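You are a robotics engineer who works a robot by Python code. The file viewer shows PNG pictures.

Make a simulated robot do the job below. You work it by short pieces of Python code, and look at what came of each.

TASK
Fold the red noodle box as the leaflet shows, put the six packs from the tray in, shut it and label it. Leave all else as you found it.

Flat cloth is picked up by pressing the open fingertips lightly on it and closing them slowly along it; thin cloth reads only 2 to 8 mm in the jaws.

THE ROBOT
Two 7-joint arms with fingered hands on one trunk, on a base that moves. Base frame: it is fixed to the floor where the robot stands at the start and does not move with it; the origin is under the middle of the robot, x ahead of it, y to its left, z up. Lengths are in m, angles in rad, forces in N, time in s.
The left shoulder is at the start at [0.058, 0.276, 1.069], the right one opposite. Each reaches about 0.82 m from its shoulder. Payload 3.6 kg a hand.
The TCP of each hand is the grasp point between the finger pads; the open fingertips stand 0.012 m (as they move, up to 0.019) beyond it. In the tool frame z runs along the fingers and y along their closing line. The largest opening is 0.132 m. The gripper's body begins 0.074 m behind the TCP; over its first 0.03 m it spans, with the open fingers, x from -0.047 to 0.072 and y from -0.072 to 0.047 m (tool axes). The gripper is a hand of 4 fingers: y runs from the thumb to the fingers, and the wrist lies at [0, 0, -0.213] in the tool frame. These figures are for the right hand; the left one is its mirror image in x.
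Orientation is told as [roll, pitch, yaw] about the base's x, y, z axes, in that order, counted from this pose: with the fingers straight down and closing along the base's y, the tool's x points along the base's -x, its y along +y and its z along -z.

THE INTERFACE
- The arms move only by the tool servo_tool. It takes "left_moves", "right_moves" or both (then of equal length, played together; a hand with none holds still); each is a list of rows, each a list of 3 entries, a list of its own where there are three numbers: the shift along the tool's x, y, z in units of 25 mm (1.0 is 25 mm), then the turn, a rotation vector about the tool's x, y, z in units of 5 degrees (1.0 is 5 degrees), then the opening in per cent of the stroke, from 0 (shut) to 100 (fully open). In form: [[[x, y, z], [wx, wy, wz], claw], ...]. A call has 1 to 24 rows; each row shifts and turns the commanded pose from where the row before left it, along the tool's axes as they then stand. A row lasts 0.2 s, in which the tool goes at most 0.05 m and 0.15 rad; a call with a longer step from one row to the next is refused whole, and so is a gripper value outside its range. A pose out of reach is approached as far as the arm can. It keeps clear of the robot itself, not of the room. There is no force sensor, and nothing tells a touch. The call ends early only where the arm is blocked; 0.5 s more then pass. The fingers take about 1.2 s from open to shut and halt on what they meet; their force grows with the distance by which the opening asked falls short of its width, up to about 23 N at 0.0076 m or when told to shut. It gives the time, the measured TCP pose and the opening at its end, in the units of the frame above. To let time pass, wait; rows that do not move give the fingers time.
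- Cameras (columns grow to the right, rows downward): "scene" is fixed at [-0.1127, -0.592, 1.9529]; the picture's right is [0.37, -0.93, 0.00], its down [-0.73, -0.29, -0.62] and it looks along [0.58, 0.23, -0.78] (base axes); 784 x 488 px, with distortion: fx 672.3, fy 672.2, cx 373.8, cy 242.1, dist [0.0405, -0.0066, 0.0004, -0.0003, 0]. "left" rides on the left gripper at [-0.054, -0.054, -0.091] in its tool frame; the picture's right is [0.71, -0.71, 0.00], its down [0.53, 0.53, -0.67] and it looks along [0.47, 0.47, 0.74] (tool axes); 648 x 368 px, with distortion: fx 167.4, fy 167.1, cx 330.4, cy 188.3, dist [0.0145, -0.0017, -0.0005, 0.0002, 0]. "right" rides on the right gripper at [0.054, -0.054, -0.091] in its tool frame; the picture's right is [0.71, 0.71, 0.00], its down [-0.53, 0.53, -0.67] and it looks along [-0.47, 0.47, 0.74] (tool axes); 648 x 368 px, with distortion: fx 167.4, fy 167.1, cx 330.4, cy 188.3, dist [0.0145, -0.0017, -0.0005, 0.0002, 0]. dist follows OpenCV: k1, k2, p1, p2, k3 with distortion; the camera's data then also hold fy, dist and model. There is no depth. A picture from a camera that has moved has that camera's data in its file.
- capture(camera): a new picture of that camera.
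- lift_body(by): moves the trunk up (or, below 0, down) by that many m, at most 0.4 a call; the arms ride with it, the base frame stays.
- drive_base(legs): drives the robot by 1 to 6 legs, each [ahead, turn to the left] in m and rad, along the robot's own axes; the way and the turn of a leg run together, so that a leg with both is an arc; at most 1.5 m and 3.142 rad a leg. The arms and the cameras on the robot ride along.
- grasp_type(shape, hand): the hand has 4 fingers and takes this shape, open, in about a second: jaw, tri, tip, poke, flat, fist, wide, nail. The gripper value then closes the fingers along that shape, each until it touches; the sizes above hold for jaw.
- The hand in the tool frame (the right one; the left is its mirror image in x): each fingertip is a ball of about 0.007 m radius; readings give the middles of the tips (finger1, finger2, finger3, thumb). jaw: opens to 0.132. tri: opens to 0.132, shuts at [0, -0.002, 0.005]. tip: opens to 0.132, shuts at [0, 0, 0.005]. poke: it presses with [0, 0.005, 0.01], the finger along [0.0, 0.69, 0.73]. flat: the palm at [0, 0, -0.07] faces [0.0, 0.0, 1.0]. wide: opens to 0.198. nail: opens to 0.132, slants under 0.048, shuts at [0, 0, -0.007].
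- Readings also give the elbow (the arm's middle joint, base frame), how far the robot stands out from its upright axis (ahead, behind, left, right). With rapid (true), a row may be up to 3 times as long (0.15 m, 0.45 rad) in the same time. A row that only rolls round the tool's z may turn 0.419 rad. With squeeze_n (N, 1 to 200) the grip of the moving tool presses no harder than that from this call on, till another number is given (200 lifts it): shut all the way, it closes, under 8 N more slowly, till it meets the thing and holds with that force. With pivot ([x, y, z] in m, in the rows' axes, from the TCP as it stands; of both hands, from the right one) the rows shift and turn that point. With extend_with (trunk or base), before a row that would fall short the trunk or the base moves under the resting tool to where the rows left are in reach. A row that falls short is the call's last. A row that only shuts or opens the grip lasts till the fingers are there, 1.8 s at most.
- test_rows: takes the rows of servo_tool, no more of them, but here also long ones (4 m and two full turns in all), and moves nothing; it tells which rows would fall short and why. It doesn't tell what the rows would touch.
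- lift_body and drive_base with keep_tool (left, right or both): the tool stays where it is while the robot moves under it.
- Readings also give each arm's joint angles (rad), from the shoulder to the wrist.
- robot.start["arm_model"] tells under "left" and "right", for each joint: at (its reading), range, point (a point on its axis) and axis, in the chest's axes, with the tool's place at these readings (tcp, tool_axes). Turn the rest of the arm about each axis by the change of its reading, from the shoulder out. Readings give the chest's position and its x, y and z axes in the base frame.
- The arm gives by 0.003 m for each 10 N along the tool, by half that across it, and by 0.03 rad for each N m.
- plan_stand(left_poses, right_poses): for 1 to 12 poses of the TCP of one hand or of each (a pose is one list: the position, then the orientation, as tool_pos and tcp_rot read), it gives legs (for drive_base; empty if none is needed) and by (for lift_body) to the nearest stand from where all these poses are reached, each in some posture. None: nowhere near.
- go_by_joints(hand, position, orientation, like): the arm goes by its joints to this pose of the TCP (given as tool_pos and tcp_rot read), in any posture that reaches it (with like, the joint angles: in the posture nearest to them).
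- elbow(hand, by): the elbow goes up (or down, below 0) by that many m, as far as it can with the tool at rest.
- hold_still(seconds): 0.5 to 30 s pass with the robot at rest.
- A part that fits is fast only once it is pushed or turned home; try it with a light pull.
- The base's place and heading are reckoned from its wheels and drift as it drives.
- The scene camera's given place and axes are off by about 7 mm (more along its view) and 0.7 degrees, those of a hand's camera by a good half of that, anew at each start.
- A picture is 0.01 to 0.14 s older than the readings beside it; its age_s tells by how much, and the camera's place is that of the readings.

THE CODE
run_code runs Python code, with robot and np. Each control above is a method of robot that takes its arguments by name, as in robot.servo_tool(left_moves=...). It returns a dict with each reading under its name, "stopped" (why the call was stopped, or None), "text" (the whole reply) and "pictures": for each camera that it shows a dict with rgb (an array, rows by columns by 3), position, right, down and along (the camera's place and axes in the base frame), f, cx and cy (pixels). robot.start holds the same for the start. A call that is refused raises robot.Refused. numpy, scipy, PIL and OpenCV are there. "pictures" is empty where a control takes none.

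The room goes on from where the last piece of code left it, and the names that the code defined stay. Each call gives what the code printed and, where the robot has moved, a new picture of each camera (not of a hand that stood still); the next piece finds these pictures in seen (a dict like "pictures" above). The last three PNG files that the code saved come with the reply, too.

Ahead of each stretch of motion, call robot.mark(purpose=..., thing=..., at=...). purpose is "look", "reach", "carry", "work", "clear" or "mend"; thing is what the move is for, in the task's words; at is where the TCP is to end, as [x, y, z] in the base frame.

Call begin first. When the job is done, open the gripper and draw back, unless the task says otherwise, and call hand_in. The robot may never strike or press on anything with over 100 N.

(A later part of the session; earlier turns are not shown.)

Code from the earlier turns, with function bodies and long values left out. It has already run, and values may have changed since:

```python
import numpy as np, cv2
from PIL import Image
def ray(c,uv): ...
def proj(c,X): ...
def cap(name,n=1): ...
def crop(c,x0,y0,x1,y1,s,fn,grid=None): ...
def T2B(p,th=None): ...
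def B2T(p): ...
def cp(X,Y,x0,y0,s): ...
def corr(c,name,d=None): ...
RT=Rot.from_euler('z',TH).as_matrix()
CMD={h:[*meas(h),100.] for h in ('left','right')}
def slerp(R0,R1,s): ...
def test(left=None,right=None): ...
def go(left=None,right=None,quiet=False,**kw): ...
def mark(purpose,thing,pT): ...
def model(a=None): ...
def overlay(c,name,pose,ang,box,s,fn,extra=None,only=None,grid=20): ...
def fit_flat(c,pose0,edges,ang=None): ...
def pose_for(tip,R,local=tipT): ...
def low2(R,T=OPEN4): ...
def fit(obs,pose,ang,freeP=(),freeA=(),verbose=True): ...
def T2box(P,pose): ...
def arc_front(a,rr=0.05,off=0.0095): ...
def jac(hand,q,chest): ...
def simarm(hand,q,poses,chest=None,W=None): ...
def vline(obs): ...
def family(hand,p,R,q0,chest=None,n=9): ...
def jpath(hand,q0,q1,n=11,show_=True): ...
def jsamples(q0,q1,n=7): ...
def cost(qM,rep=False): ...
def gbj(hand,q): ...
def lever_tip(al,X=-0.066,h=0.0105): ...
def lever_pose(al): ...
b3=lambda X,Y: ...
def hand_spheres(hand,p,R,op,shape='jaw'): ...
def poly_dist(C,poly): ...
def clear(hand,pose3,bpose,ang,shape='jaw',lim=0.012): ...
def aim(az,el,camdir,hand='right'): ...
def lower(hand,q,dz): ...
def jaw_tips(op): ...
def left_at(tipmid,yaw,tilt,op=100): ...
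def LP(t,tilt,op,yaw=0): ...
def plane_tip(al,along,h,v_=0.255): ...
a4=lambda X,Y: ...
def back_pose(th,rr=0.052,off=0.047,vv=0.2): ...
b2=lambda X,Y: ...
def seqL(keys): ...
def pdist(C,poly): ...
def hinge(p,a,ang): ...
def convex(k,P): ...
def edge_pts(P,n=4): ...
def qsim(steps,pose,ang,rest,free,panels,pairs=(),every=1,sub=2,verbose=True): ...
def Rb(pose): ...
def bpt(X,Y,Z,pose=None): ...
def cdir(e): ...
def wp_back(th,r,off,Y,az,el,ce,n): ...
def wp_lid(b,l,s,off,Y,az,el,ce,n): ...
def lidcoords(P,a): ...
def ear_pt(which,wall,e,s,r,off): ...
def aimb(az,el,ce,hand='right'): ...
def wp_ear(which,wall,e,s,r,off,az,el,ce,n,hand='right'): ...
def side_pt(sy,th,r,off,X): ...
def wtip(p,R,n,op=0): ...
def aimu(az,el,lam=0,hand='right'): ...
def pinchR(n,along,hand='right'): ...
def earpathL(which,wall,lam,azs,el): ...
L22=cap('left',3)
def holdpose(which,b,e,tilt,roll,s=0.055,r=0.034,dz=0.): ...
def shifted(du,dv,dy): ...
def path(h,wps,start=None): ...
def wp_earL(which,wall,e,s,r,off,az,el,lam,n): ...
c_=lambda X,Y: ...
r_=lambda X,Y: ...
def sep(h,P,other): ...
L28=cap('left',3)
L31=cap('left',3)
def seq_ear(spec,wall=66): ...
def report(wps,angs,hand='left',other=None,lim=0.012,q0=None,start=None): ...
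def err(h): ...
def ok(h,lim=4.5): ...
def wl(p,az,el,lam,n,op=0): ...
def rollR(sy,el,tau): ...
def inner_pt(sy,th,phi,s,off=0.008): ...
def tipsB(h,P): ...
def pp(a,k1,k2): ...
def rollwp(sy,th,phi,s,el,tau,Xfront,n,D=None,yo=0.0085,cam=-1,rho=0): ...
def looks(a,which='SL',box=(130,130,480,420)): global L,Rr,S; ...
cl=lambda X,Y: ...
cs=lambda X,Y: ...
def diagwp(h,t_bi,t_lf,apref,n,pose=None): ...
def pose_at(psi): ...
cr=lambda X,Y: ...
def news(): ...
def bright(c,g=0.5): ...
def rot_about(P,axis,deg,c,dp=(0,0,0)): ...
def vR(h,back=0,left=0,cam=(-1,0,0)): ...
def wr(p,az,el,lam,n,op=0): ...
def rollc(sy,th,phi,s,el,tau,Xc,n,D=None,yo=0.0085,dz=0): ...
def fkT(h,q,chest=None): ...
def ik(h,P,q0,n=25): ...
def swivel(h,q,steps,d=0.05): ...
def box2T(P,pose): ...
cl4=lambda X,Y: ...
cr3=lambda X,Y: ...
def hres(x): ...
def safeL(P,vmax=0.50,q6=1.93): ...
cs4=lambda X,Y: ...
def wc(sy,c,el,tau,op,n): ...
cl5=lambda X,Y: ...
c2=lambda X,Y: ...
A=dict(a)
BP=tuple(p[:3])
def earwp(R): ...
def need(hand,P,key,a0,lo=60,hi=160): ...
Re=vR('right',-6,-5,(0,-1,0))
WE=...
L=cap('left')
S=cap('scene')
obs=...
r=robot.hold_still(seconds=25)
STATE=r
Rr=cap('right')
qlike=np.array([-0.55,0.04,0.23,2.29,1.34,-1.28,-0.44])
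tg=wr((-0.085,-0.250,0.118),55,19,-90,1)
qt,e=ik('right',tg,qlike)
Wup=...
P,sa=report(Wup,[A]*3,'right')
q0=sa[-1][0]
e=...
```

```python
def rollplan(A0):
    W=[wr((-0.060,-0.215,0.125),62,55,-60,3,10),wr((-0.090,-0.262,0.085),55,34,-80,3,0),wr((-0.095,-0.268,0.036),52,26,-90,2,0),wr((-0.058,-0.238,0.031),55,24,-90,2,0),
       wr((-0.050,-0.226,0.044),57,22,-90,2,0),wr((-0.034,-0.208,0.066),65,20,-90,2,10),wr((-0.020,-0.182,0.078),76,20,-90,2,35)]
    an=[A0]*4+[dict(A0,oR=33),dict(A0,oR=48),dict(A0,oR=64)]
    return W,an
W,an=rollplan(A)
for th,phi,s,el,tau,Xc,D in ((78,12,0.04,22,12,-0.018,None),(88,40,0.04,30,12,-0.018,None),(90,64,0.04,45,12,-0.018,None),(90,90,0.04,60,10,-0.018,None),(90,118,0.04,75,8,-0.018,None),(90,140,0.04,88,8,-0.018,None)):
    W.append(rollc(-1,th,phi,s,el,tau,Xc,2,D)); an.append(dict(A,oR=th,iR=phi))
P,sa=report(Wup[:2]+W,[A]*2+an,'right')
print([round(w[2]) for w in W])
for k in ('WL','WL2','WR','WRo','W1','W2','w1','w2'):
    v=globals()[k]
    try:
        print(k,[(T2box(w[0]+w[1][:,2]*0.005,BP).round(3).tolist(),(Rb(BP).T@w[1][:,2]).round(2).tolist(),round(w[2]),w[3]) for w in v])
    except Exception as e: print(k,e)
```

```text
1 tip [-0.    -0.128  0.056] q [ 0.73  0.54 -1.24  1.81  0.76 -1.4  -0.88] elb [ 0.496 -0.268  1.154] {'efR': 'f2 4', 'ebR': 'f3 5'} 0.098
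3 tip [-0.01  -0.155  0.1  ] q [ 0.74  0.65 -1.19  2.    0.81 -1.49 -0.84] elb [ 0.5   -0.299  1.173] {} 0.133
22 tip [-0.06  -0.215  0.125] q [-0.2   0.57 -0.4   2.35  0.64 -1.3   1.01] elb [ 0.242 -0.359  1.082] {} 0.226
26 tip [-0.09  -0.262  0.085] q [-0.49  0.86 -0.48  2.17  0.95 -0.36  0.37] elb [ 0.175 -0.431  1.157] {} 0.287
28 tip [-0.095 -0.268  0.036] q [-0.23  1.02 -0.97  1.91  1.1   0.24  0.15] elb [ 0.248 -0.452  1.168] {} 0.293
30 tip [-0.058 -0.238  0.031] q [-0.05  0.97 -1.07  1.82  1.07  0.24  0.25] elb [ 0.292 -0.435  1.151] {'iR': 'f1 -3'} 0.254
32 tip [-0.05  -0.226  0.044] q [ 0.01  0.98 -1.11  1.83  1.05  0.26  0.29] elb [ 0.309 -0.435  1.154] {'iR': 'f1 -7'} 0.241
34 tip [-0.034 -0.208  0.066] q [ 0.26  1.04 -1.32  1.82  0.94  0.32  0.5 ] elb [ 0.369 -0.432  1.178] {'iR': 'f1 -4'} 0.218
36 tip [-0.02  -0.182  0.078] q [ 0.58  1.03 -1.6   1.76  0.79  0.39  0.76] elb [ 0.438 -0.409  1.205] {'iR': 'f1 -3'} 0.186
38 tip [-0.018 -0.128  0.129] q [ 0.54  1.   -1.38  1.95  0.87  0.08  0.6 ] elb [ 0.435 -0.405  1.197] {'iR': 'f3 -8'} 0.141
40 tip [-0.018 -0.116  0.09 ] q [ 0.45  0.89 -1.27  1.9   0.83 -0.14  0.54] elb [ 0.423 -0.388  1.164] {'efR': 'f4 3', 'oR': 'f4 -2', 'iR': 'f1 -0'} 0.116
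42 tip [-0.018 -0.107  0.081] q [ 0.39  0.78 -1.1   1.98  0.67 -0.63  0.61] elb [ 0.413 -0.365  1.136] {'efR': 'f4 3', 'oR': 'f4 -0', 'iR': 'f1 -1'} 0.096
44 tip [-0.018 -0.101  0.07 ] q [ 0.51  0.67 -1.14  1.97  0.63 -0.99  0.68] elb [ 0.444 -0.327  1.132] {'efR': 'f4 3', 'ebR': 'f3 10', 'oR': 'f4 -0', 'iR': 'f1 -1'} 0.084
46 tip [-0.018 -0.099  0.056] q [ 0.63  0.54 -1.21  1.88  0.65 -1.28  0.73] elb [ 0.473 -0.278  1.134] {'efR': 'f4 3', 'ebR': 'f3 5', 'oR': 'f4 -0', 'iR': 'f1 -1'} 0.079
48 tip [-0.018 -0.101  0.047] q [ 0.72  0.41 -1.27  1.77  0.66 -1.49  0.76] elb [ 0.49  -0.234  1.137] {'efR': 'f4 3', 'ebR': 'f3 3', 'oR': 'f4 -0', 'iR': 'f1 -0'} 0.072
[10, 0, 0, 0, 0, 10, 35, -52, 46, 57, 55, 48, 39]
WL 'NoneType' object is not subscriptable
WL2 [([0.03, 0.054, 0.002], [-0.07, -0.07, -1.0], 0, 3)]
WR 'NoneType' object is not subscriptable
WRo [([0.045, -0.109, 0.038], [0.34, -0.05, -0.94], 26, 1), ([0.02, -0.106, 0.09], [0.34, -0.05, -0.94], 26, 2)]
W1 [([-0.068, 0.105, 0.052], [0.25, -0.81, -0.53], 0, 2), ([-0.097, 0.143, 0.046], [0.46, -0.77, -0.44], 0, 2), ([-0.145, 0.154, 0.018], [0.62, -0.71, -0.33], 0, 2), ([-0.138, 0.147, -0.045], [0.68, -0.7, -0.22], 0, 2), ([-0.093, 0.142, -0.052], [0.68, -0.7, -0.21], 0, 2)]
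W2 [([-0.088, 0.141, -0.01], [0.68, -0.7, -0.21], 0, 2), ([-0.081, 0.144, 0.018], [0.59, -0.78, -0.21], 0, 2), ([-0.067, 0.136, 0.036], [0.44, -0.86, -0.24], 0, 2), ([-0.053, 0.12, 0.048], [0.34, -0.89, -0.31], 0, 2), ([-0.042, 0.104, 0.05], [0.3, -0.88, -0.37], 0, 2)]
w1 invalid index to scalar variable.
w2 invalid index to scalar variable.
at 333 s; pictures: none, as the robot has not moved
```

```python
pics={k:v for k,v in globals().items() if isinstance(v,dict) and 'rgb' in v and 'along' in v}
for k,v in pics.items(): print(k,v['rgb'].shape,B2T(v['position']).round(2),(RT.T@np.array(v['along'])).round(2))
st=robot.start['pictures']
for k,v in st.items(): print('start',k,B2T(v['position']).round(2),(RT.T@np.array(v['along'])).round(2))
crop(bright(st['right'],0.7),0,0,648,368,2,'r.png',20); crop(bright(S,0.5),484,188,784,488,3,'s.png',20)
cc=corr(S,'scene')
for uv in ((784,240),(605,488)):
    d=RT.T@ray(cc,[uv])[0]; O=B2T(cc['position']); print(O.round(3),[(O+d*(u-O[0])/d[0]).round(3) for u in (0.3,0.5,0.7)])
```

```text
S0 (488, 784, 3) [ 0.24 -0.55  1.95] [ 0.35  0.51 -0.78]
L0 (368, 648, 3) [0.38 0.28 1.12] [-0.66  0.13 -0.74]
S1 (488, 784, 3) [ 0.24 -0.55  1.95] [ 0.35  0.51 -0.78]
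S2 (488, 784, 3) [ 0.24 -0.55  1.95] [ 0.35  0.51 -0.78]
R2 (368, 648, 3) [ 0.51 -0.19  1.16] [ 0.39  0.54 -0.74]
L2 (368, 648, 3) [0.65 0.17 1.12] [-0.54  0.39 -0.74]
S3 (488, 784, 3) [ 0.24 -0.55  1.95] [ 0.35  0.51 -0.78]
S4 (488, 784, 3) [ 0.24 -0.55  1.95] [ 0.35  0.51 -0.78]
R4 (368, 648, 3) [0.33 0.13 0.89] [ 0.61  0.47 -0.63]
L4 (368, 648, 3) [0.67 0.38 0.97] [ 0.25 -0.67 -0.7 ]
S5 (488, 784, 3) [ 0.24 -0.55  1.95] [ 0.35  0.51 -0.78]
R5 (368, 648, 3) [0.78 0.12 0.94] [-0.66  0.62 -0.44]
L5 (368, 648, 3) [0.5  0.28 0.93] [ 0.46 -0.67 -0.58]
Sa (488, 784, 3) [ 0.24 -0.55  1.95] [ 0.35  0.51 -0.78]
L6 (368, 648, 3) [0.55 0.29 0.93] [ 0.46 -0.67 -0.59]
L7 (368, 648, 3) [0.67 0.37 0.95] [ 0.05 -0.67 -0.74]
R7 (368, 648, 3) [0.49 0.14 0.97] [-0.36  0.48 -0.8 ]
L8 (368, 648, 3) [0.67 0.37 0.95] [ 0.05 -0.67 -0.74]
Lc (368, 648, 3) [0.51 0.34 0.98] [ 0.31 -0.67 -0.68]
Rc_ (368, 648, 3) [ 0.63 -0.07  1.06] [ 0.39  0.55 -0.74]
S6 (488, 784, 3) [ 0.24 -0.55  1.95] [ 0.35  0.51 -0.78]
R6 (368, 648, 3) [0.8  0.11 0.94] [-0.61  0.64 -0.46]
S7 (488, 784, 3) [ 0.24 -0.55  1.95] [ 0.35  0.51 -0.78]
S8 (488, 784, 3) [ 0.24 -0.55  1.95] [ 0.35  0.51 -0.78]
S9 (488, 784, 3) [ 0.24 -0.55  1.95] [ 0.35  0.51 -0.78]
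R9 (368, 648, 3) [0.83 0.01 0.95] [-0.45  0.63 -0.63]
S10 (488, 784, 3) [ 0.24 -0.55  1.95] [ 0.35  0.51 -0.78]
R10 (368, 648, 3) [0.74 0.15 0.97] [-0.54  0.55 -0.64]
L10 (368, 648, 3) [0.5  0.36 0.93] [ 0.46 -0.67 -0.59]
S11 (488, 784, 3) [ 0.24 -0.55  1.95] [ 0.35  0.51 -0.78]
R11 (368, 648, 3) [0.69 0.22 1.04] [-0.39  0.41 -0.83]
S12 (488, 784, 3) [ 0.24 -0.55  1.95] [ 0.35  0.51 -0.78]
R12 (368, 648, 3) [0.61 0.21 1.04] [-0.2   0.51 -0.84]
L12 (368, 648, 3) [0.48 0.36 0.92] [ 0.56 -0.67 -0.49]
S13 (488, 784, 3) [ 0.24 -0.55  1.95] [ 0.35  0.51 -0.78]
L13 (368, 648, 3) [0.48 0.36 0.92] [ 0.57 -0.67 -0.48]
S14 (488, 784, 3) [ 0.24 -0.55  1.95] [ 0.35  0.51 -0.78]
R14 (368, 648, 3) [0.75 0.11 0.97] [-0.51  0.43 -0.75]
S15 (488, 784, 3) [ 0.24 -0.55  1.95] [ 0.35  0.51 -0.78]
R15 (368, 648, 3) [0.61 0.18 0.99] [-0.14  0.52 -0.84]
S16 (488, 784, 3) [ 0.24 -0.55  1.95] [ 0.35  0.51 -0.78]
R16 (368, 648, 3) [0.46 0.07 0.96] [-0.45  0.37 -0.81]
S17 (488, 784, 3) [ 0.24 -0.55  1.95] [ 0.35  0.51 -0.78]
R17 (368, 648, 3) [0.55 0.19 0.98] [-0.55  0.18 -0.81]
S18 (488, 784, 3) [ 0.24 -0.55  1.95] [ 0.35  0.51 -0.78]
R18 (368, 648, 3) [0.46 0.06 0.89] [ 0.08  0.65 -0.75]
S19 (488, 784, 3) [ 0.24 -0.55  1.95] [ 0.35  0.51 -0.78]
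R19 (368, 648, 3) [0.49 0.06 0.98] [ 0.01  0.59 -0.8 ]
S20 (488, 784, 3) [ 0.24 -0.55  1.95] [ 0.35  0.51 -0.78]
R20 (368, 648, 3) [0.55 0.12 0.99] [-0.21  0.52 -0.83]
S (488, 784, 3) [ 0.24 -0.55  1.95] [ 0.35  0.51 -0.78]
S21 (488, 784, 3) [ 0.24 -0.55  1.95] [ 0.35  0.51 -0.78]
R21 (368, 648, 3) [ 0.53 -0.04  0.99] [ 0.25  0.97 -0.02]
S22 (488, 784, 3) [ 0.24 -0.55  1.95] [ 0.35  0.51 -0.78]
L22 (368, 648, 3) [0.57 0.48 0.95] [ 0.22 -0.97 -0.11]
S23 (488, 784, 3) [ 0.24 -0.55  1.95] [ 0.35  0.51 -0.78]
R23 (368, 648, 3) [ 0.7  -0.06  1.04] [-0.39  0.68 -0.62]
S24 (488, 784, 3) [ 0.24 -0.55  1.95] [ 0.35  0.51 -0.78]
R24 (368, 648, 3) [ 0.72 -0.01  1.02] [-0.46  0.65 -0.61]
S25 (488, 784, 3) [ 0.24 -0.55  1.95] [ 0.35  0.51 -0.78]
R25 (368, 648, 3) [0.53 0.02 0.96] [ 0.63  0.46 -0.63]
L25 (368, 648, 3) [0.57 0.48 0.95] [ 0.22 -0.97 -0.11]
S26 (488, 784, 3) [ 0.24 -0.55  1.95] [ 0.35  0.51 -0.78]
L26 (368, 648, 3) [0.49 0.33 0.88] [ 0.73 -0.68 -0.04]
S27 (488, 784, 3) [ 0.24 -0.55  1.95] [ 0.35  0.51 -0.78]
L27 (368, 648, 3) [0.47 0.36 0.89] [ 0.73 -0.68 -0.06]
R27 (368, 648, 3) [0.53 0.02 0.96] [ 0.63  0.46 -0.63]
S28 (488, 784, 3) [ 0.24 -0.55  1.95] [ 0.35  0.51 -0.78]
L28 (368, 648, 3) [0.42 0.34 0.89] [ 0.67 -0.74 -0.06]
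S29 (488, 784, 3) [ 0.24 -0.55  1.95] [ 0.35  0.51 -0.78]
L29 (368, 648, 3) [0.43 0.27 0.89] [ 0.87 -0.49 -0.06]
S30 (488, 784, 3) [ 0.24 -0.55  1.95] [ 0.35  0.51 -0.78]
L30 (368, 648, 3) [0.5  0.32 0.89] [ 0.7  -0.71 -0.06]
Rr (368, 648, 3) [ 0.55 -0.03  0.97] [ 0.06  0.73 -0.68]
S31 (488, 784, 3) [ 0.24 -0.55  1.95] [ 0.35  0.51 -0.78]
L31 (368, 648, 3) [0.31 0.4  0.87] [ 0.66 -0.75 -0.03]
R31 (368, 648, 3) [ 0.61 -0.03  0.99] [ 0.03  0.68 -0.73]
S32 (488, 784, 3) [ 0.24 -0.55  1.95] [ 0.35  0.51 -0.78]
R32 (368, 648, 3) [0.6  0.07 0.94] [-0.19  0.7  -0.69]
L (368, 648, 3) [0.52 0.22 0.95] [ 0.62 -0.04 -0.78]
S33 (488, 784, 3) [ 0.24 -0.55  1.95] [ 0.35  0.51 -0.78]
L33 (368, 648, 3) [0.44 0.33 0.9 ] [ 0.42 -0.9  -0.09]
R33 (368, 648, 3) [0.6  0.07 0.94] [-0.19  0.7  -0.69]
S34 (488, 784, 3) [ 0.24 -0.55  1.95] [ 0.35  0.51 -0.78]
L34 (368, 648, 3) [0.41 0.32 0.93] [ 0.87 -0.41 -0.28]
R34 (368, 648, 3) [0.6  0.07 0.94] [-0.19  0.7  -0.69]
S35 (488, 784, 3) [ 0.24 -0.55  1.95] [ 0.35  0.51 -0.78]
L35 (368, 648, 3) [0.33 0.31 0.91] [ 1.   -0.03 -0.07]
R35 (368, 648, 3) [ 0.69 -0.05  1.03] [-0.36  0.68 -0.64]
S36 (488, 784, 3) [ 0.24 -0.55  1.95] [ 0.35  0.51 -0.78]
L36 (368, 648, 3) [0.33 0.31 0.91] [ 1.   -0.03 -0.07]
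R36 (368, 648, 3) [ 0.54 -0.01  0.96] [ 0.5   0.59 -0.63]
S37 (488, 784, 3) [ 0.24 -0.55  1.95] [ 0.35  0.51 -0.78]
L37 (368, 648, 3) [0.33 0.23 0.94] [ 0.99  0.   -0.13]
R37 (368, 648, 3) [ 0.57 -0.02  0.98] [ 0.28  0.64 -0.72]
S38 (488, 784, 3) [ 0.24 -0.55  1.95] [ 0.35  0.51 -0.78]
L38 (368, 648, 3) [0.32 0.2  0.94] [ 0.99  0.08 -0.15]
S39 (488, 784, 3) [ 0.24 -0.55  1.95] [ 0.35  0.51 -0.78]
L39 (368, 648, 3) [0.37 0.25 0.94] [ 0.98 -0.08 -0.16]
R39 (368, 648, 3) [ 0.57 -0.02  0.97] [ 0.29  0.64 -0.71]
S40 (488, 784, 3) [ 0.24 -0.55  1.95] [ 0.35  0.51 -0.78]
L40 (368, 648, 3) [0.39 0.24 0.96] [ 0.76  0.09 -0.64]
R40 (368, 648, 3) [ 0.57 -0.02  0.97] [ 0.29  0.63 -0.72]
S41 (488, 784, 3) [ 0.24 -0.55  1.95] [ 0.35  0.51 -0.78]
L41 (368, 648, 3) [0.39 0.25 0.95] [ 0.76  0.09 -0.64]
R41 (368, 648, 3) [ 0.57 -0.02  0.97] [ 0.28  0.64 -0.72]
S42 (488, 784, 3) [ 0.24 -0.55  1.95] [ 0.35  0.51 -0.78]
L42 (368, 648, 3) [0.39 0.24 0.95] [ 0.75  0.14 -0.64]
R42 (368, 648, 3) [ 0.57 -0.02  0.97] [ 0.28  0.64 -0.72]
S43 (488, 784, 3) [ 0.24 -0.55  1.95] [ 0.35  0.51 -0.78]
L43 (368, 648, 3) [0.39 0.25 0.96] [ 0.76  0.13 -0.63]
R43 (368, 648, 3) [ 0.57 -0.02  0.98] [ 0.28  0.63 -0.72]
S44 (488, 784, 3) [ 0.24 -0.55  1.95] [ 0.35  0.51 -0.78]
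L44 (368, 648, 3) [0.39 0.25 0.94] [ 0.8   0.13 -0.58]
R44 (368, 648, 3) [ 0.57 -0.02  0.97] [ 0.28  0.63 -0.72]
L45 (368, 648, 3) [0.45 0.28 0.95] [ 0.78  0.03 -0.63]
S45 (488, 784, 3) [ 0.24 -0.55  1.95] [ 0.35  0.51 -0.78]
L46 (368, 648, 3) [0.5  0.22 0.94] [ 0.76 -0.04 -0.65]
L47 (368, 648, 3) [0.5  0.22 0.94] [ 0.76 -0.04 -0.65]
start scene [ 0.24 -0.55  1.95] [ 0.35  0.51 -0.78]
start right [ 0.4  -0.11  1.15] [ 0.13  0.65 -0.75]
start left [0.38 0.28 1.12] [-0.66  0.13 -0.74]
[ 0.242 -0.556  1.954] [array([ 0.3  , -0.544,  1.9  ]), array([ 0.5  , -0.502,  1.715]), array([ 0.7 , -0.46,  1.53])]
[ 0.242 -0.556  1.954] [array([ 0.3  , -0.545,  1.829]), array([ 0.5  , -0.508,  1.399]), array([ 0.7  , -0.47 ,  0.968])]
at 333 s; pictures: r.png, s.png
```

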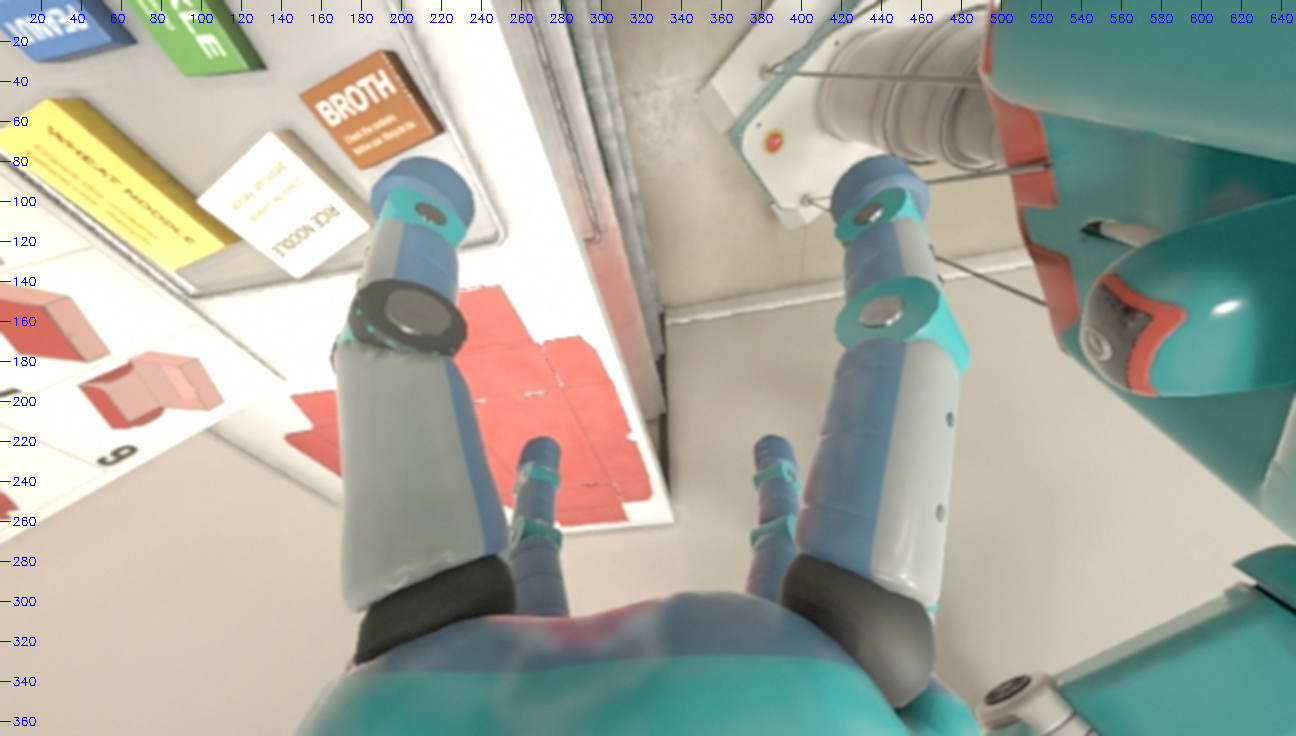

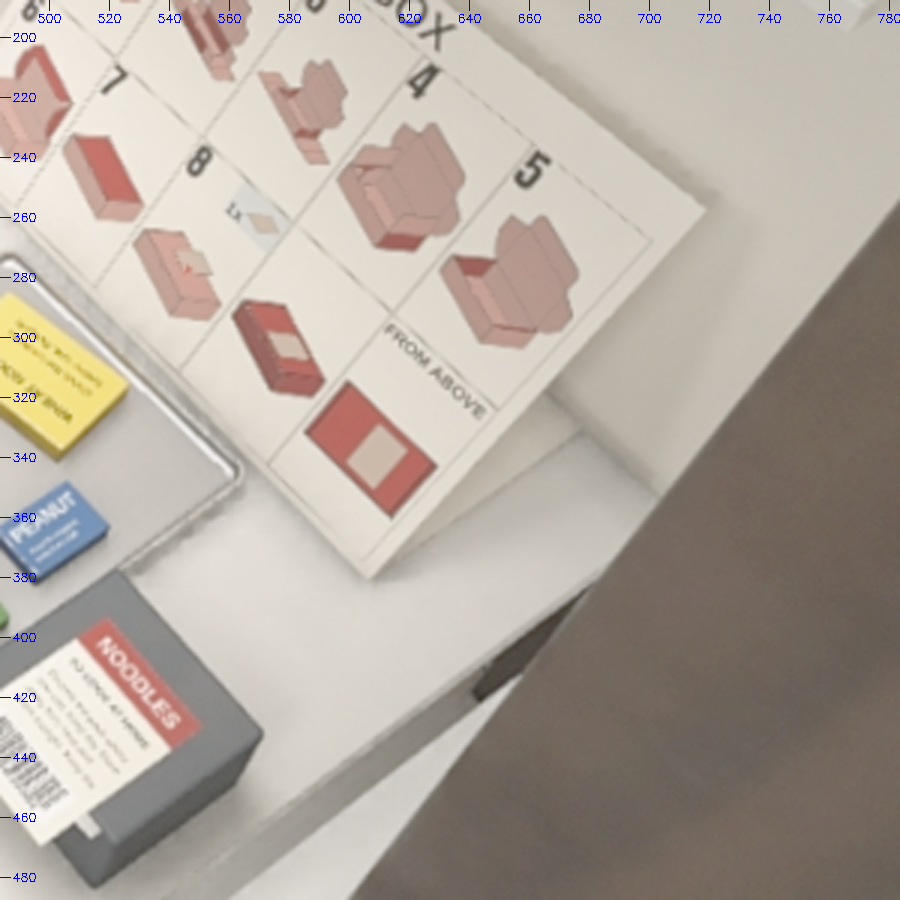

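```python
E=np.array([e for q,e in sa])
for c,fn in ((L31,'a.png'),(L22,'b.png'),(L28,'c.png')):
    o=crop(bright(c,0.6),0,0,648,368,2,fn,20); cc=corr(c,'left')
    for uv in proj(cc,T2B(E[18:40]))*2: cv2.circle(o,tuple(np.round(uv).astype(int)),4,(255,0,255),1)
    for uv in proj(cc,T2B(np.array([[0.5,-0.505,z] for z in np.arange(0.8,1.7,0.1)])))*2: cv2.circle(o,tuple(np.round(uv).astype(int)),4,(0,255,0),1)
    Image.fromarray(o).save(fn)
```

```text
at 333 s; pictures: a.png, b.png, c.png
```

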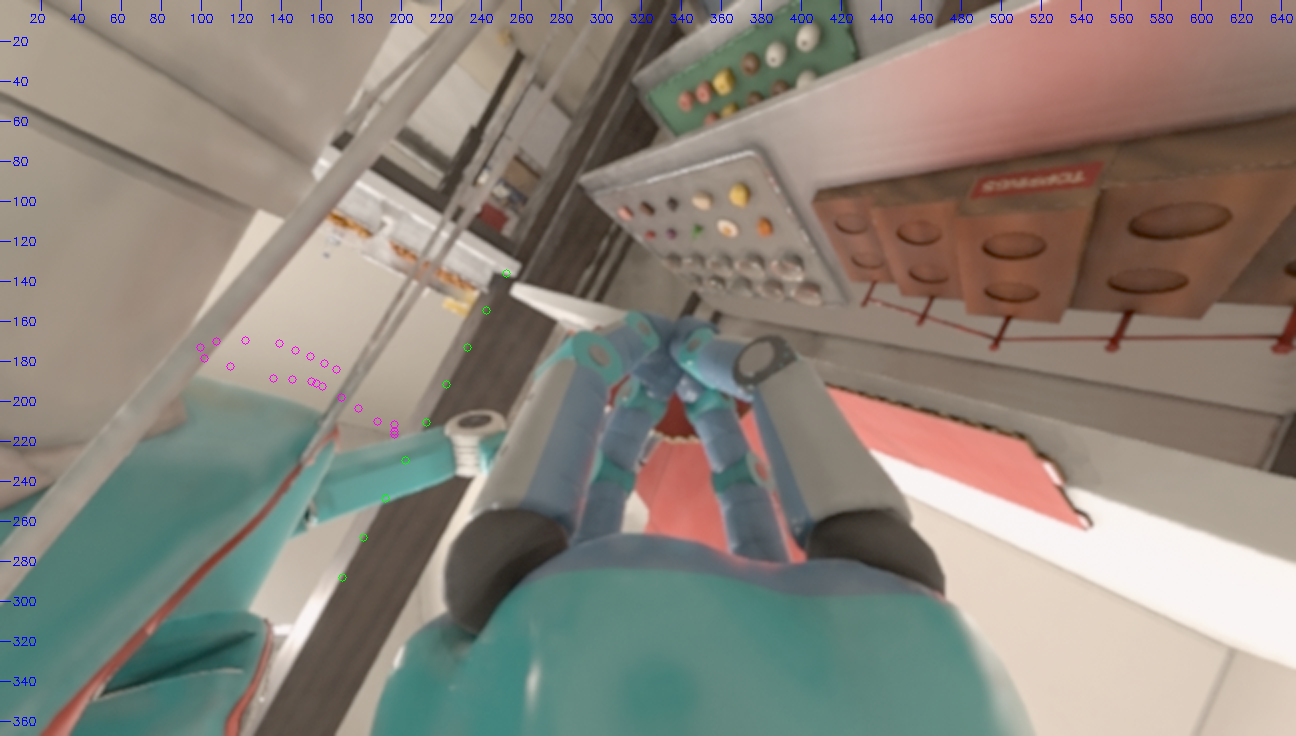

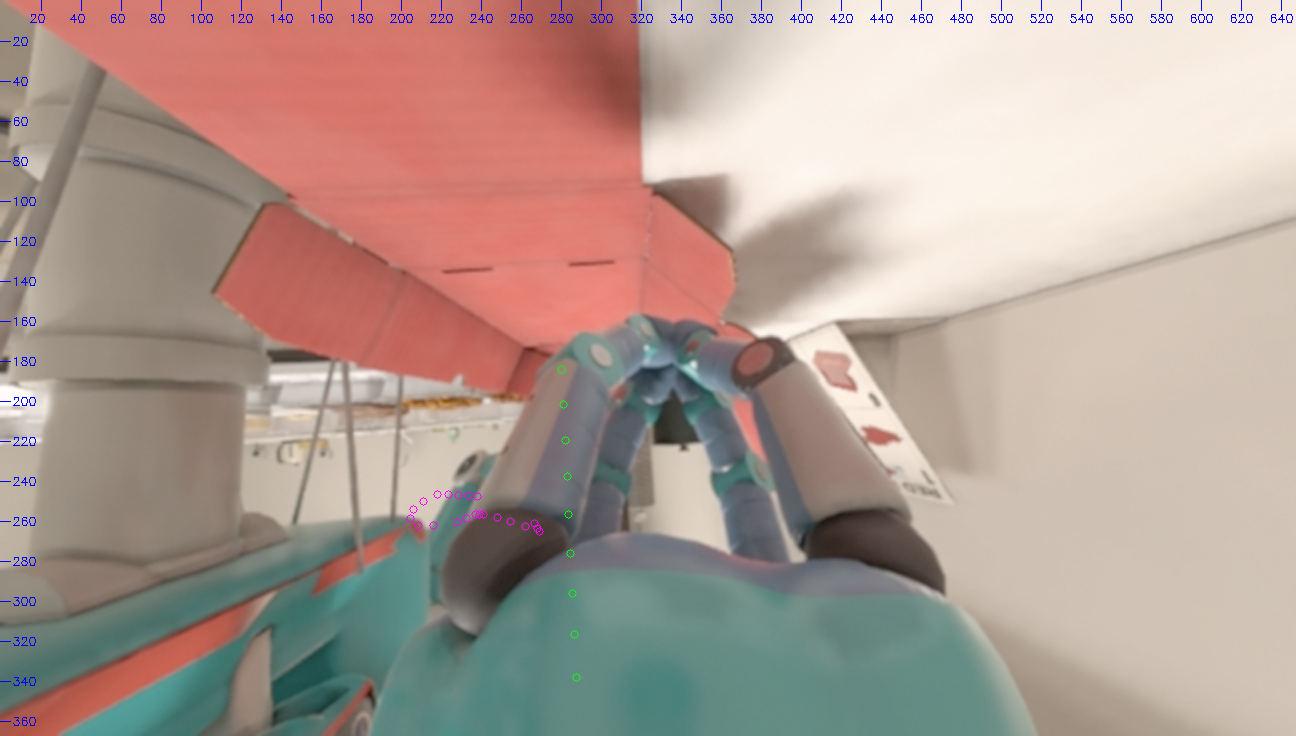

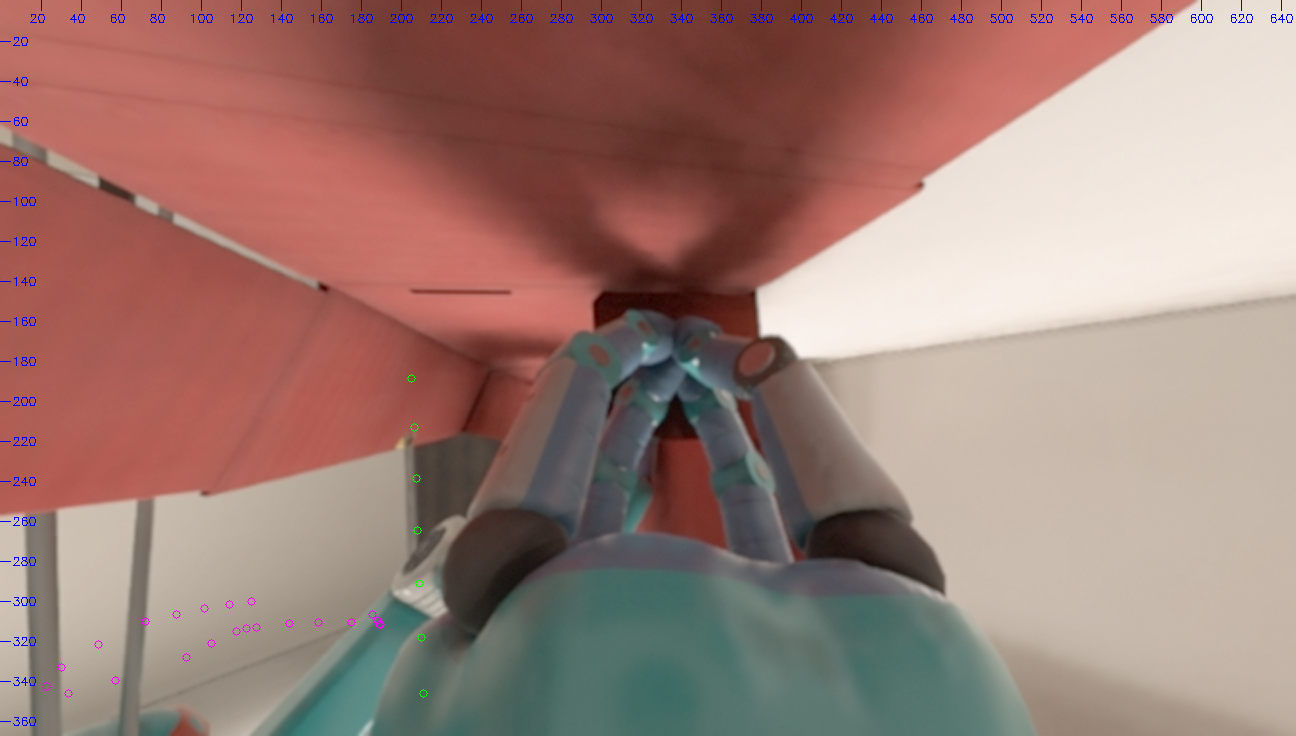

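```python
def need2(hand,P,key,a0,lo=-20,hi=40):
    """largest angle of a panel that stays clear of the hand (panel pushed toward smaller angles)"""
    C,rad,nm=hand_spheres(hand,*P)
    for e in np.arange(lo,hi,1.):
        a=dict(a0); a[key]=e
        d=(poly_dist(C,box2T(model(a)[key],BP))-rad-0.0015)
        if d.min()<0: return e,nm[d.argmin()]
for az,el,lam in ((25,50,170),(35,45,200),(20,55,150)):
    print('==',az,el,lam)
    Rf=aimu(az,el,lam,'right')
    WF=[wtip((0,-0.130,0.058),Re,2,50),wtip((0.0,-0.150,0.098),slerp(Re,Rf,0.2),2,28),wtip((0.030,-0.156,0.138),slerp(Re,Rf,0.8),2,0),wtip((0.050,-0.153,0.146),Rf,2,0),wtip((0.069,-0.153,0.146),Rf,3,0)]
    W2_,an2=rollplan(A)
    W2_=[wr((0.020,-0.175,0.146),az+8,el-4,lam+20,2,0)]+W2_[1:]
    P,sa=report(WF+W2_,[A]*5+an2,'right')
    print(need2('right',WF[-1][:3],'dR',A),need2('right',WF[-2][:3],'dR',A))
```

```text
== 25 50 170
1 tip [ 0.    -0.13   0.058] q [ 0.73  0.54 -1.24  1.82  0.76 -1.41 -0.88] elb [ 0.496 -0.27   1.155] {'efR': 'f2 2', 'ebR': 'f3 3'} 0.1
3 tip [ 0.    -0.15   0.098] q [ 0.67  0.67 -1.15  2.03  0.69 -1.42 -0.68] elb [ 0.483 -0.311  1.16 ] {} 0.137
8 tip [ 0.03  -0.156  0.138] q [ 0.44  0.68 -0.98  2.2   0.3  -1.38 -0.19] elb [ 0.429 -0.338  1.128] {'dR': 'f3 9'} 0.142
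10 tip [ 0.05  -0.153  0.146] q [ 0.38  0.63 -0.94  2.18  0.15 -1.36 -0.05] elb [ 0.414 -0.328  1.112] {'dR': 'f3 -5'} 0.135
13 tip [ 0.069 -0.153  0.146] q [ 0.42  0.63 -0.92  2.13  0.19 -1.33 -0.06] elb [ 0.423 -0.326  1.117] {'dR': 'f2 -8'} 0.135
15 tip [ 0.02  -0.175  0.146] q [ 0.18  0.71 -0.84  2.29  0.12 -1.19  0.1 ] elb [ 0.357 -0.366  1.106] {} 0.167
25 tip [-0.09  -0.262  0.085] q [-0.44  0.94 -0.56  2.17  0.8  -0.28  0.57] elb [ 0.195 -0.445  1.168] {} 0.287
27 tip [-0.095 -0.268  0.036] q [-0.31  0.97 -0.85  1.9   0.8   0.17  0.41] elb [ 0.226 -0.445  1.161] {} 0.293
29 tip [-0.058 -0.238  0.031] q [-0.12  0.93 -0.96  1.82  0.79  0.18  0.47] elb [ 0.272 -0.431  1.143] {'iR': 'f1 -3'} 0.254
31 tip [-0.05  -0.226  0.044] q [-0.06  0.94 -1.    1.83  0.79  0.2   0.5 ] elb [ 0.289 -0.431  1.146] {'iR': 'f1 -7'} 0.241
33 tip [-0.034 -0.208  0.066] q [ 0.19  1.02 -1.22  1.82  0.75  0.27  0.65] elb [ 0.353 -0.433  1.17 ] {'iR': 'f1 -4'} 0.218
35 tip [-0.02  -0.182  0.078] q [ 0.52  1.03 -1.51  1.76  0.65  0.36  0.87] elb [ 0.426 -0.413  1.198] {'iR': 'f1 -3'} 0.186
(np.float64(-4.0), 'f3') (np.float64(15.0), 'f3')
== 35 45 200
1 tip [ 0.    -0.13   0.058] q [ 0.73  0.54 -1.24  1.82  0.76 -1.41 -0.88] elb [ 0.496 -0.27   1.155] {'efR': 'f2 2', 'ebR': 'f3 3'} 0.1
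3 tip [ 0.    -0.15   0.098] q [ 0.64  0.68 -1.11  2.03  0.72 -1.38 -0.66] elb [ 0.476 -0.318  1.157] {} 0.137
9 tip [ 0.03  -0.156  0.138] q [ 0.29  0.68 -0.83  2.2   0.35 -1.2  -0.06] elb [ 0.389 -0.352  1.112] {} 0.148
11 tip [ 0.05  -0.153  0.146] q [ 0.19  0.59 -0.75  2.18  0.18 -1.16  0.12] elb [ 0.36  -0.334  1.088] {'dR': 'f3 -2'} 0.146
14 tip [ 0.069 -0.153  0.146] q [ 0.23  0.59 -0.73  2.13  0.22 -1.14  0.1 ] elb [ 0.373 -0.331  1.092] {'dR': 'f2 -8'} 0.147
16 tip [ 0.02  -0.175  0.146] q [ 0.    0.65 -0.64  2.26  0.29 -0.97  0.22] elb [ 0.306 -0.365  1.091] {} 0.18
23 tip [-0.09  -0.262  0.085] q [-0.48  0.89 -0.51  2.17  0.91 -0.33  0.43] elb [ 0.182 -0.436  1.16 ] {} 0.287
25 tip [-0.095 -0.268  0.036] q [-0.26  1.   -0.92  1.9   1.    0.21  0.24] elb [ 0.239 -0.449  1.165] {} 0.293
27 tip [-0.058 -0.238  0.031] q [-0.08  0.95 -1.02  1.82  0.98  0.21  0.32] elb [ 0.284 -0.434  1.148] {'iR': 'f1 -3'} 0.254
29 tip [-0.05  -0.226  0.044] q [-0.02  0.97 -1.07  1.83  0.96  0.24  0.36] elb [ 0.301 -0.434  1.151] {'iR': 'f1 -7'} 0.241
31 tip [-0.034 -0.208  0.066] q [ 0.24  1.04 -1.29  1.82  0.89  0.31  0.54] elb [ 0.364 -0.433  1.175] {'iR': 'f1 -4'} 0.218
33 tip [-0.02  -0.182  0.078] q [ 0.56  1.03 -1.57  1.76  0.75  0.38  0.79] elb [ 0.434 -0.41   1.203] {'iR': 'f1 -3'} 0.186
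(np.float64(-2.0), 'f3') (np.float64(18.0), 'f3')
== 20 55 150
1 tip [ 0.    -0.13   0.058] q [ 0.73  0.54 -1.24  1.82  0.76 -1.41 -0.88] elb [ 0.496 -0.27   1.155] {'efR': 'f2 2', 'ebR': 'f3 3'} 0.1
3 tip [ 0.    -0.15   0.098] q [ 0.69  0.65 -1.17  2.02  0.7  -1.45 -0.71] elb [ 0.488 -0.305  1.163] {} 0.136
7 tip [ 0.03  -0.156  0.138] q [ 0.56  0.68 -1.06  2.18  0.37 -1.47 -0.32] elb [ 0.459 -0.325  1.145] {'dR': 'f3 9'} 0.141
9 tip [ 0.05  -0.153  0.146] q [ 0.53  0.65 -1.04  2.16  0.25 -1.47 -0.21] elb [ 0.453 -0.319  1.135] {'dR': 'f3 -6'} 0.132
12 tip [ 0.069 -0.153  0.146] q [ 0.56  0.65 -1.02  2.1   0.29 -1.44 -0.24] elb [ 0.46  -0.317  1.14 ] {'dR': 'f2 -8'} 0.131
14 tip [ 0.02  -0.175  0.146] q [ 0.34  0.73 -0.96  2.29  0.16 -1.34 -0.04] elb [ 0.401 -0.359  1.124] {} 0.162
26 tip [-0.09  -0.262  0.085] q [-0.44  0.94 -0.56  2.17  0.8  -0.28  0.56] elb [ 0.195 -0.445  1.168] {} 0.287
28 tip [-0.095 -0.268  0.036] q [-0.31  0.97 -0.85  1.9   0.8   0.17  0.41] elb [ 0.226 -0.445  1.161] {} 0.293
30 tip [-0.058 -0.238  0.031] q [-0.12  0.93 -0.96  1.82  0.8   0.18  0.47] elb [ 0.273 -0.431  1.143] {'iR': 'f1 -3'} 0.254
32 tip [-0.05  -0.226  0.044] q [-0.06  0.94 -1.    1.83  0.79  0.2   0.5 ] elb [ 0.29  -0.431  1.146] {'iR': 'f1 -7'} 0.241
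34 tip [-0.034 -0.208  0.066] q [ 0.19  1.02 -1.22  1.82  0.76  0.27  0.65] elb [ 0.353 -0.433  1.17 ] {'iR': 'f1 -4'} 0.218
36 tip [-0.02  -0.182  0.078] q [ 0.52  1.03 -1.51  1.76  0.65  0.36  0.86] elb [ 0.427 -0.413  1.198] {'iR': 'f1 -3'} 0.186
(np.float64(-6.0), 'f3') (np.float64(14.0), 'f3')
at 333 s; pictures: none, as the robot has not moved
```

```python
Rf=aimu(30,48,185,'right')
WF=[wtip((0,-0.130,0.058),Re,2,50),wtip((0.0,-0.150,0.098),slerp(Re,Rf,0.25),2,28),wtip((0.030,-0.155,0.138),slerp(Re,Rf,0.85),2,0),wtip((0.050,-0.152,0.146),Rf,1,0),wtip((0.067,-0.152,0.146),Rf,3,0)]
P,sa=report(WF,[A]*5,'right'); print(need2('right',WF[-1][:3],'dR',A))
test(None,P)
mark('work','right dust flap of the box',WF[-1][0])
r=go(None,P,quiet=True); news(); ok('right'); ok('left',10)
Rr=cap('right',2); L=cap('left',2); S=cap('scene',2)
crop(bright(Rr,0.7),0,0,648,368,2,'r.png',20); crop(bright(L,0.6),0,0,648,368,2,'l.png',20); overlay(S,'scene',BP,dict(A,dR=0),(230,110,480,400),4,'s.png')
```

```text
1 tip [ 0.    -0.13   0.058] q [ 0.73  0.54 -1.24  1.82  0.76 -1.41 -0.88] elb [ 0.496 -0.27   1.155] {'efR': 'f2 2', 'ebR': 'f3 3'} 0.1
4 tip [ 0.    -0.15   0.098] q [ 0.62  0.68 -1.12  2.05  0.67 -1.39 -0.62] elb [ 0.473 -0.319  1.154] {} 0.136
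10 tip [ 0.03  -0.155  0.138] q [ 0.33  0.67 -0.9   2.21  0.26 -1.29 -0.08] elb [ 0.401 -0.343  1.113] {} 0.143
12 tip [ 0.05  -0.152  0.146] q [ 0.29  0.61 -0.84  2.18  0.15 -1.28  0.04] elb [ 0.389 -0.331  1.099] {'dR': 'f3 -4'} 0.139
15 tip [ 0.067 -0.152  0.146] q [ 0.32  0.61 -0.83  2.13  0.19 -1.25  0.03] elb [ 0.399 -0.329  1.103] {'dR': 'f2 -8'} 0.139
(np.float64(-1.0), 'f3')
right 16 every row is in reach
right 
right err [-0.7 -1.1  0.9] [-0.1 -0.2 -0.1]
left err [ 1.4 -1.3  7.3] [-0.3 -0.5  0. ]
at 337 s; pictures: scene, right, r.png, l.png, s.png
```

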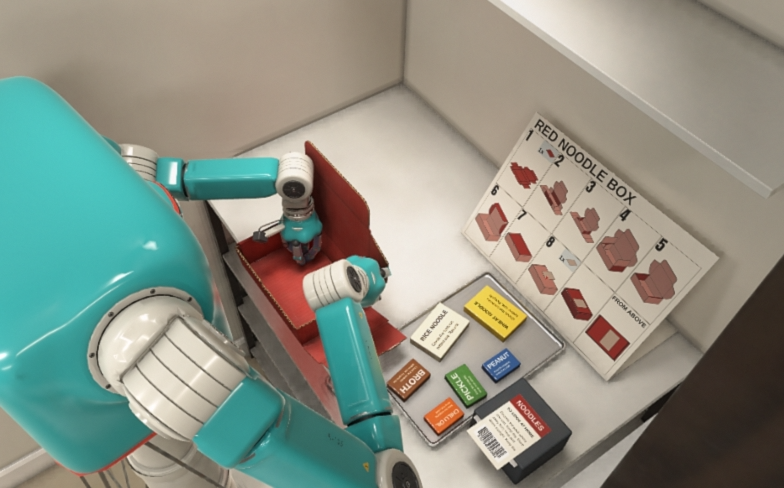

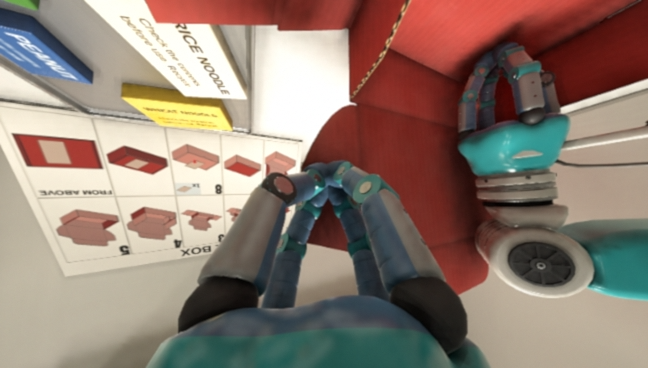

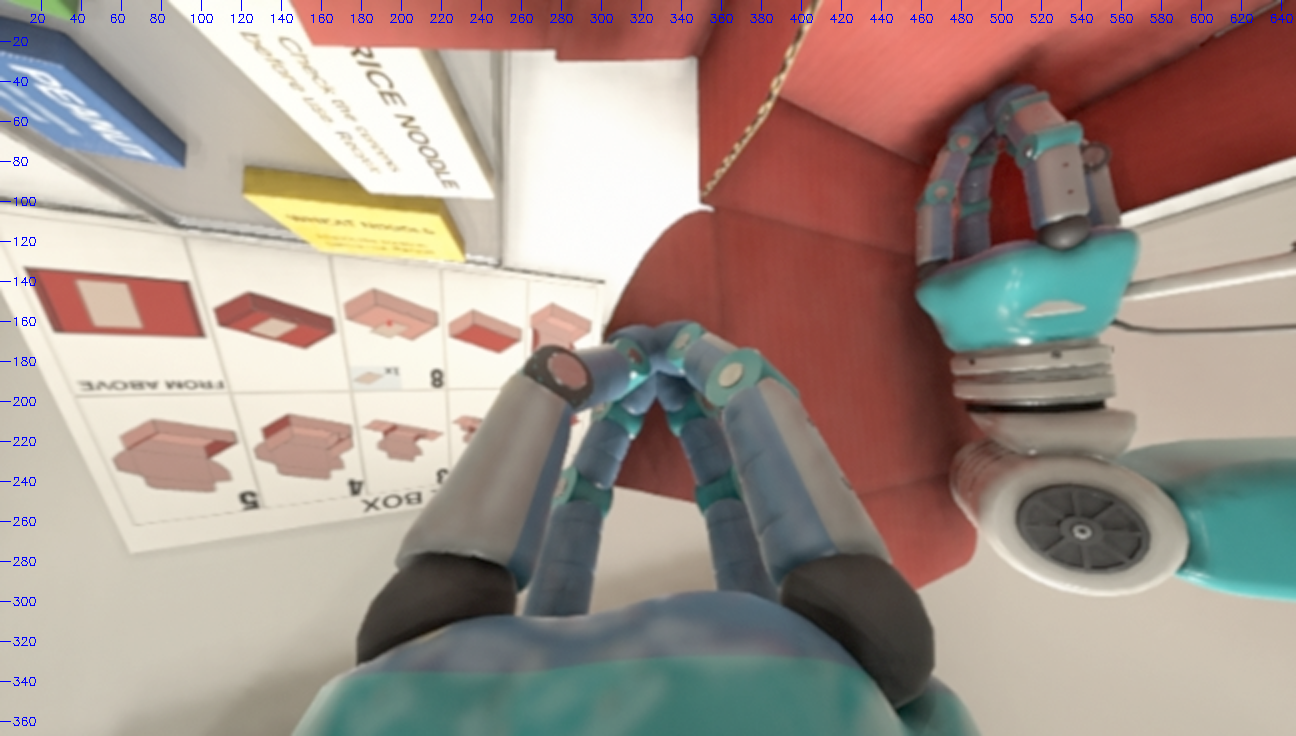

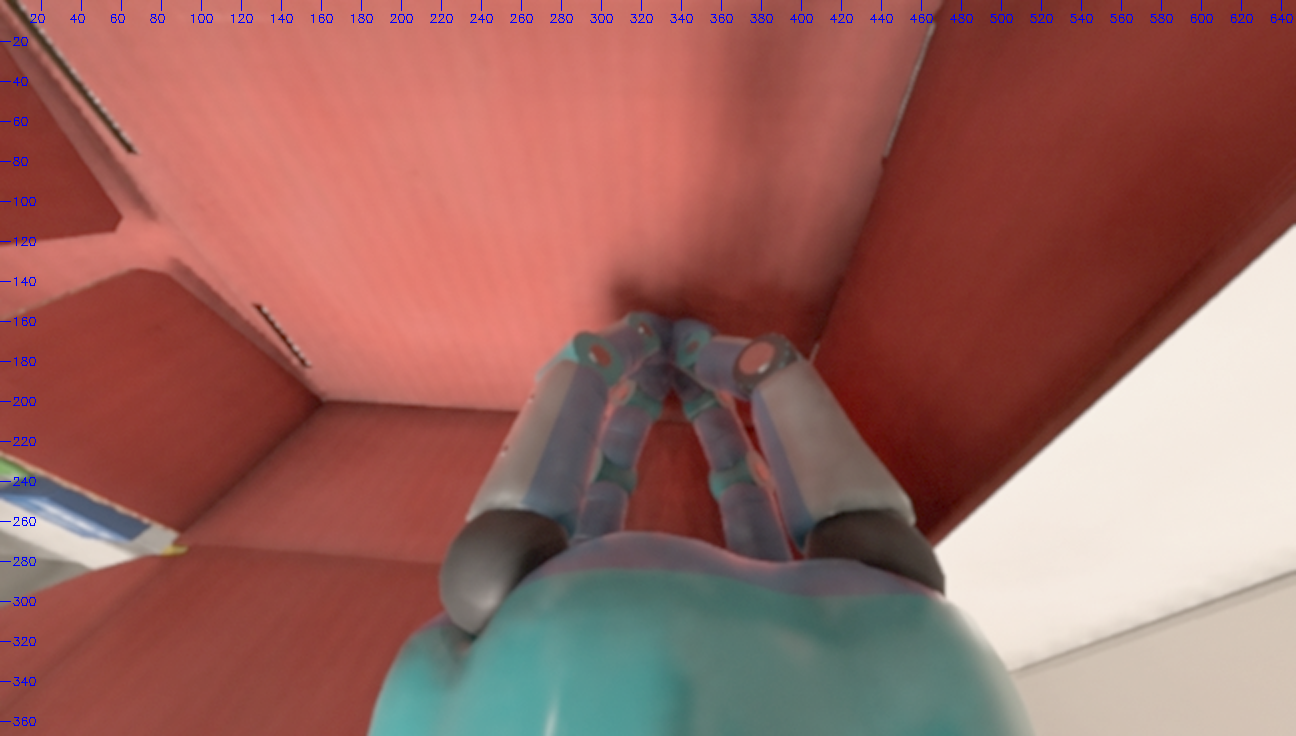

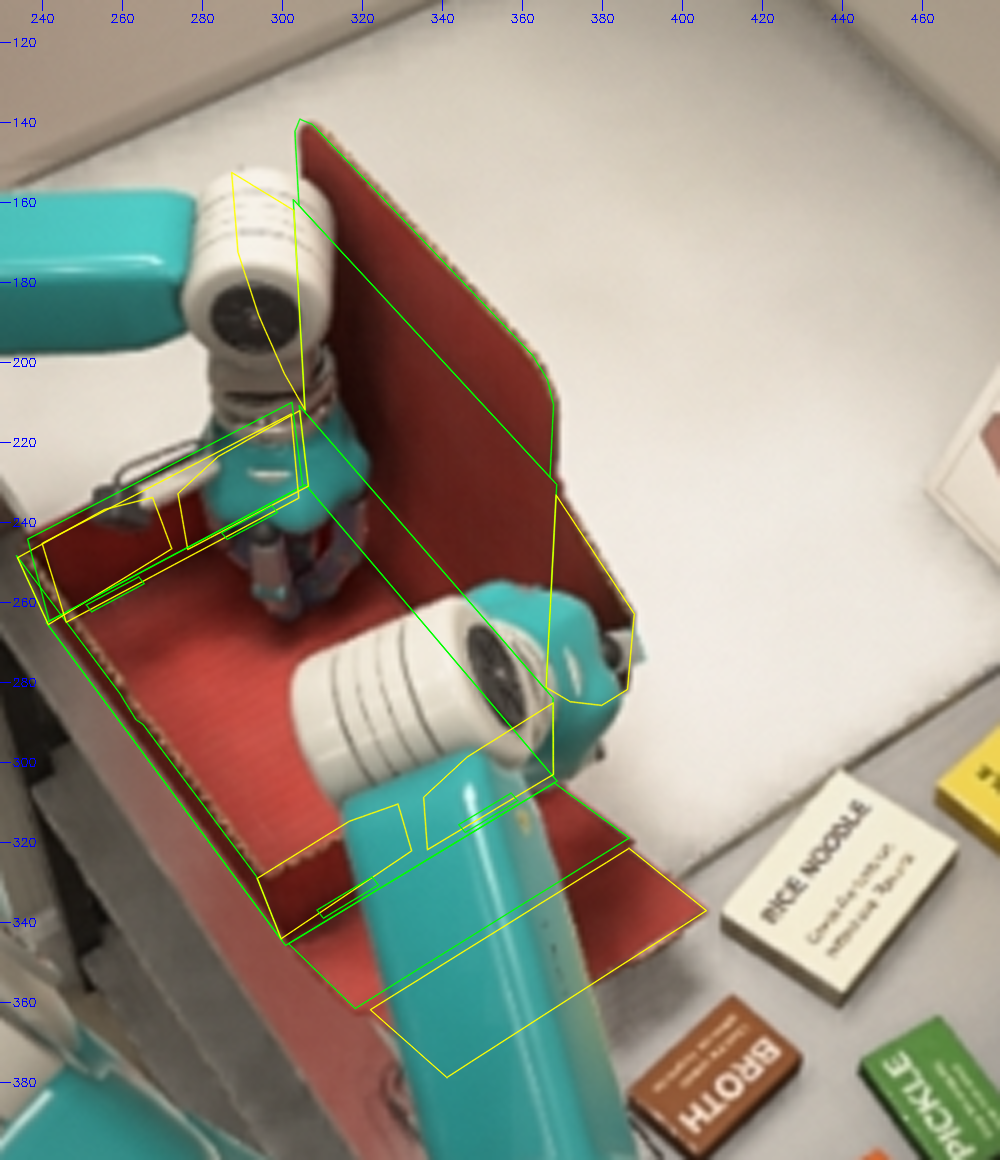

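```python
obs=[(L,'left','ebR',1,c2(170,273)),(L,'left','efR',1,c2(123,217)),(L,'left','efR',2,c2(-1,-1))][:2]
obs+=[(Rr,'right','b',1,c2(703,203)),(Rr,'right','base',1,c2(699,59)),(Rr,'right','oR',2,c2(556,59)),(Rr,'right','iR',2,c2(316,45)),(L,'left','base',1,c2(322,401)),
      (S,'scene','l',1,cp(557,485,230,110,4)),(S,'scene','dR',4,cp(632,617,230,110,4)),(S,'scene','iR',2,cp(708,912,230,110,4)),(S,'scene','f',1,cp(258,880,230,110,4))]
p,a=fit(obs,list(BP)+[0,0],dict(A,dR=2),(0,1,2),('f','b','l','dR','efR','ebR','oR'))
M=model(a); print(M['efR'][1].round(4),M['ebR'][1].round(4))
crop(bright(L,0.6),0,40,200,280,5,'l.png',20)
```

```text
pose [0.5551 0.1598 2.5352 0.     0.    ] {'f': 85.4, 'b': 79.4, 'l': 11.6, 'dR': 4.7, 'efR': 84.3, 'ebR': 95.7, 'oR': 25.9} res 2.0
[-0.0048 -0.1201  0.0079] [ 0.006  -0.1054  0.0155]
at 337 s; pictures: l.png
```

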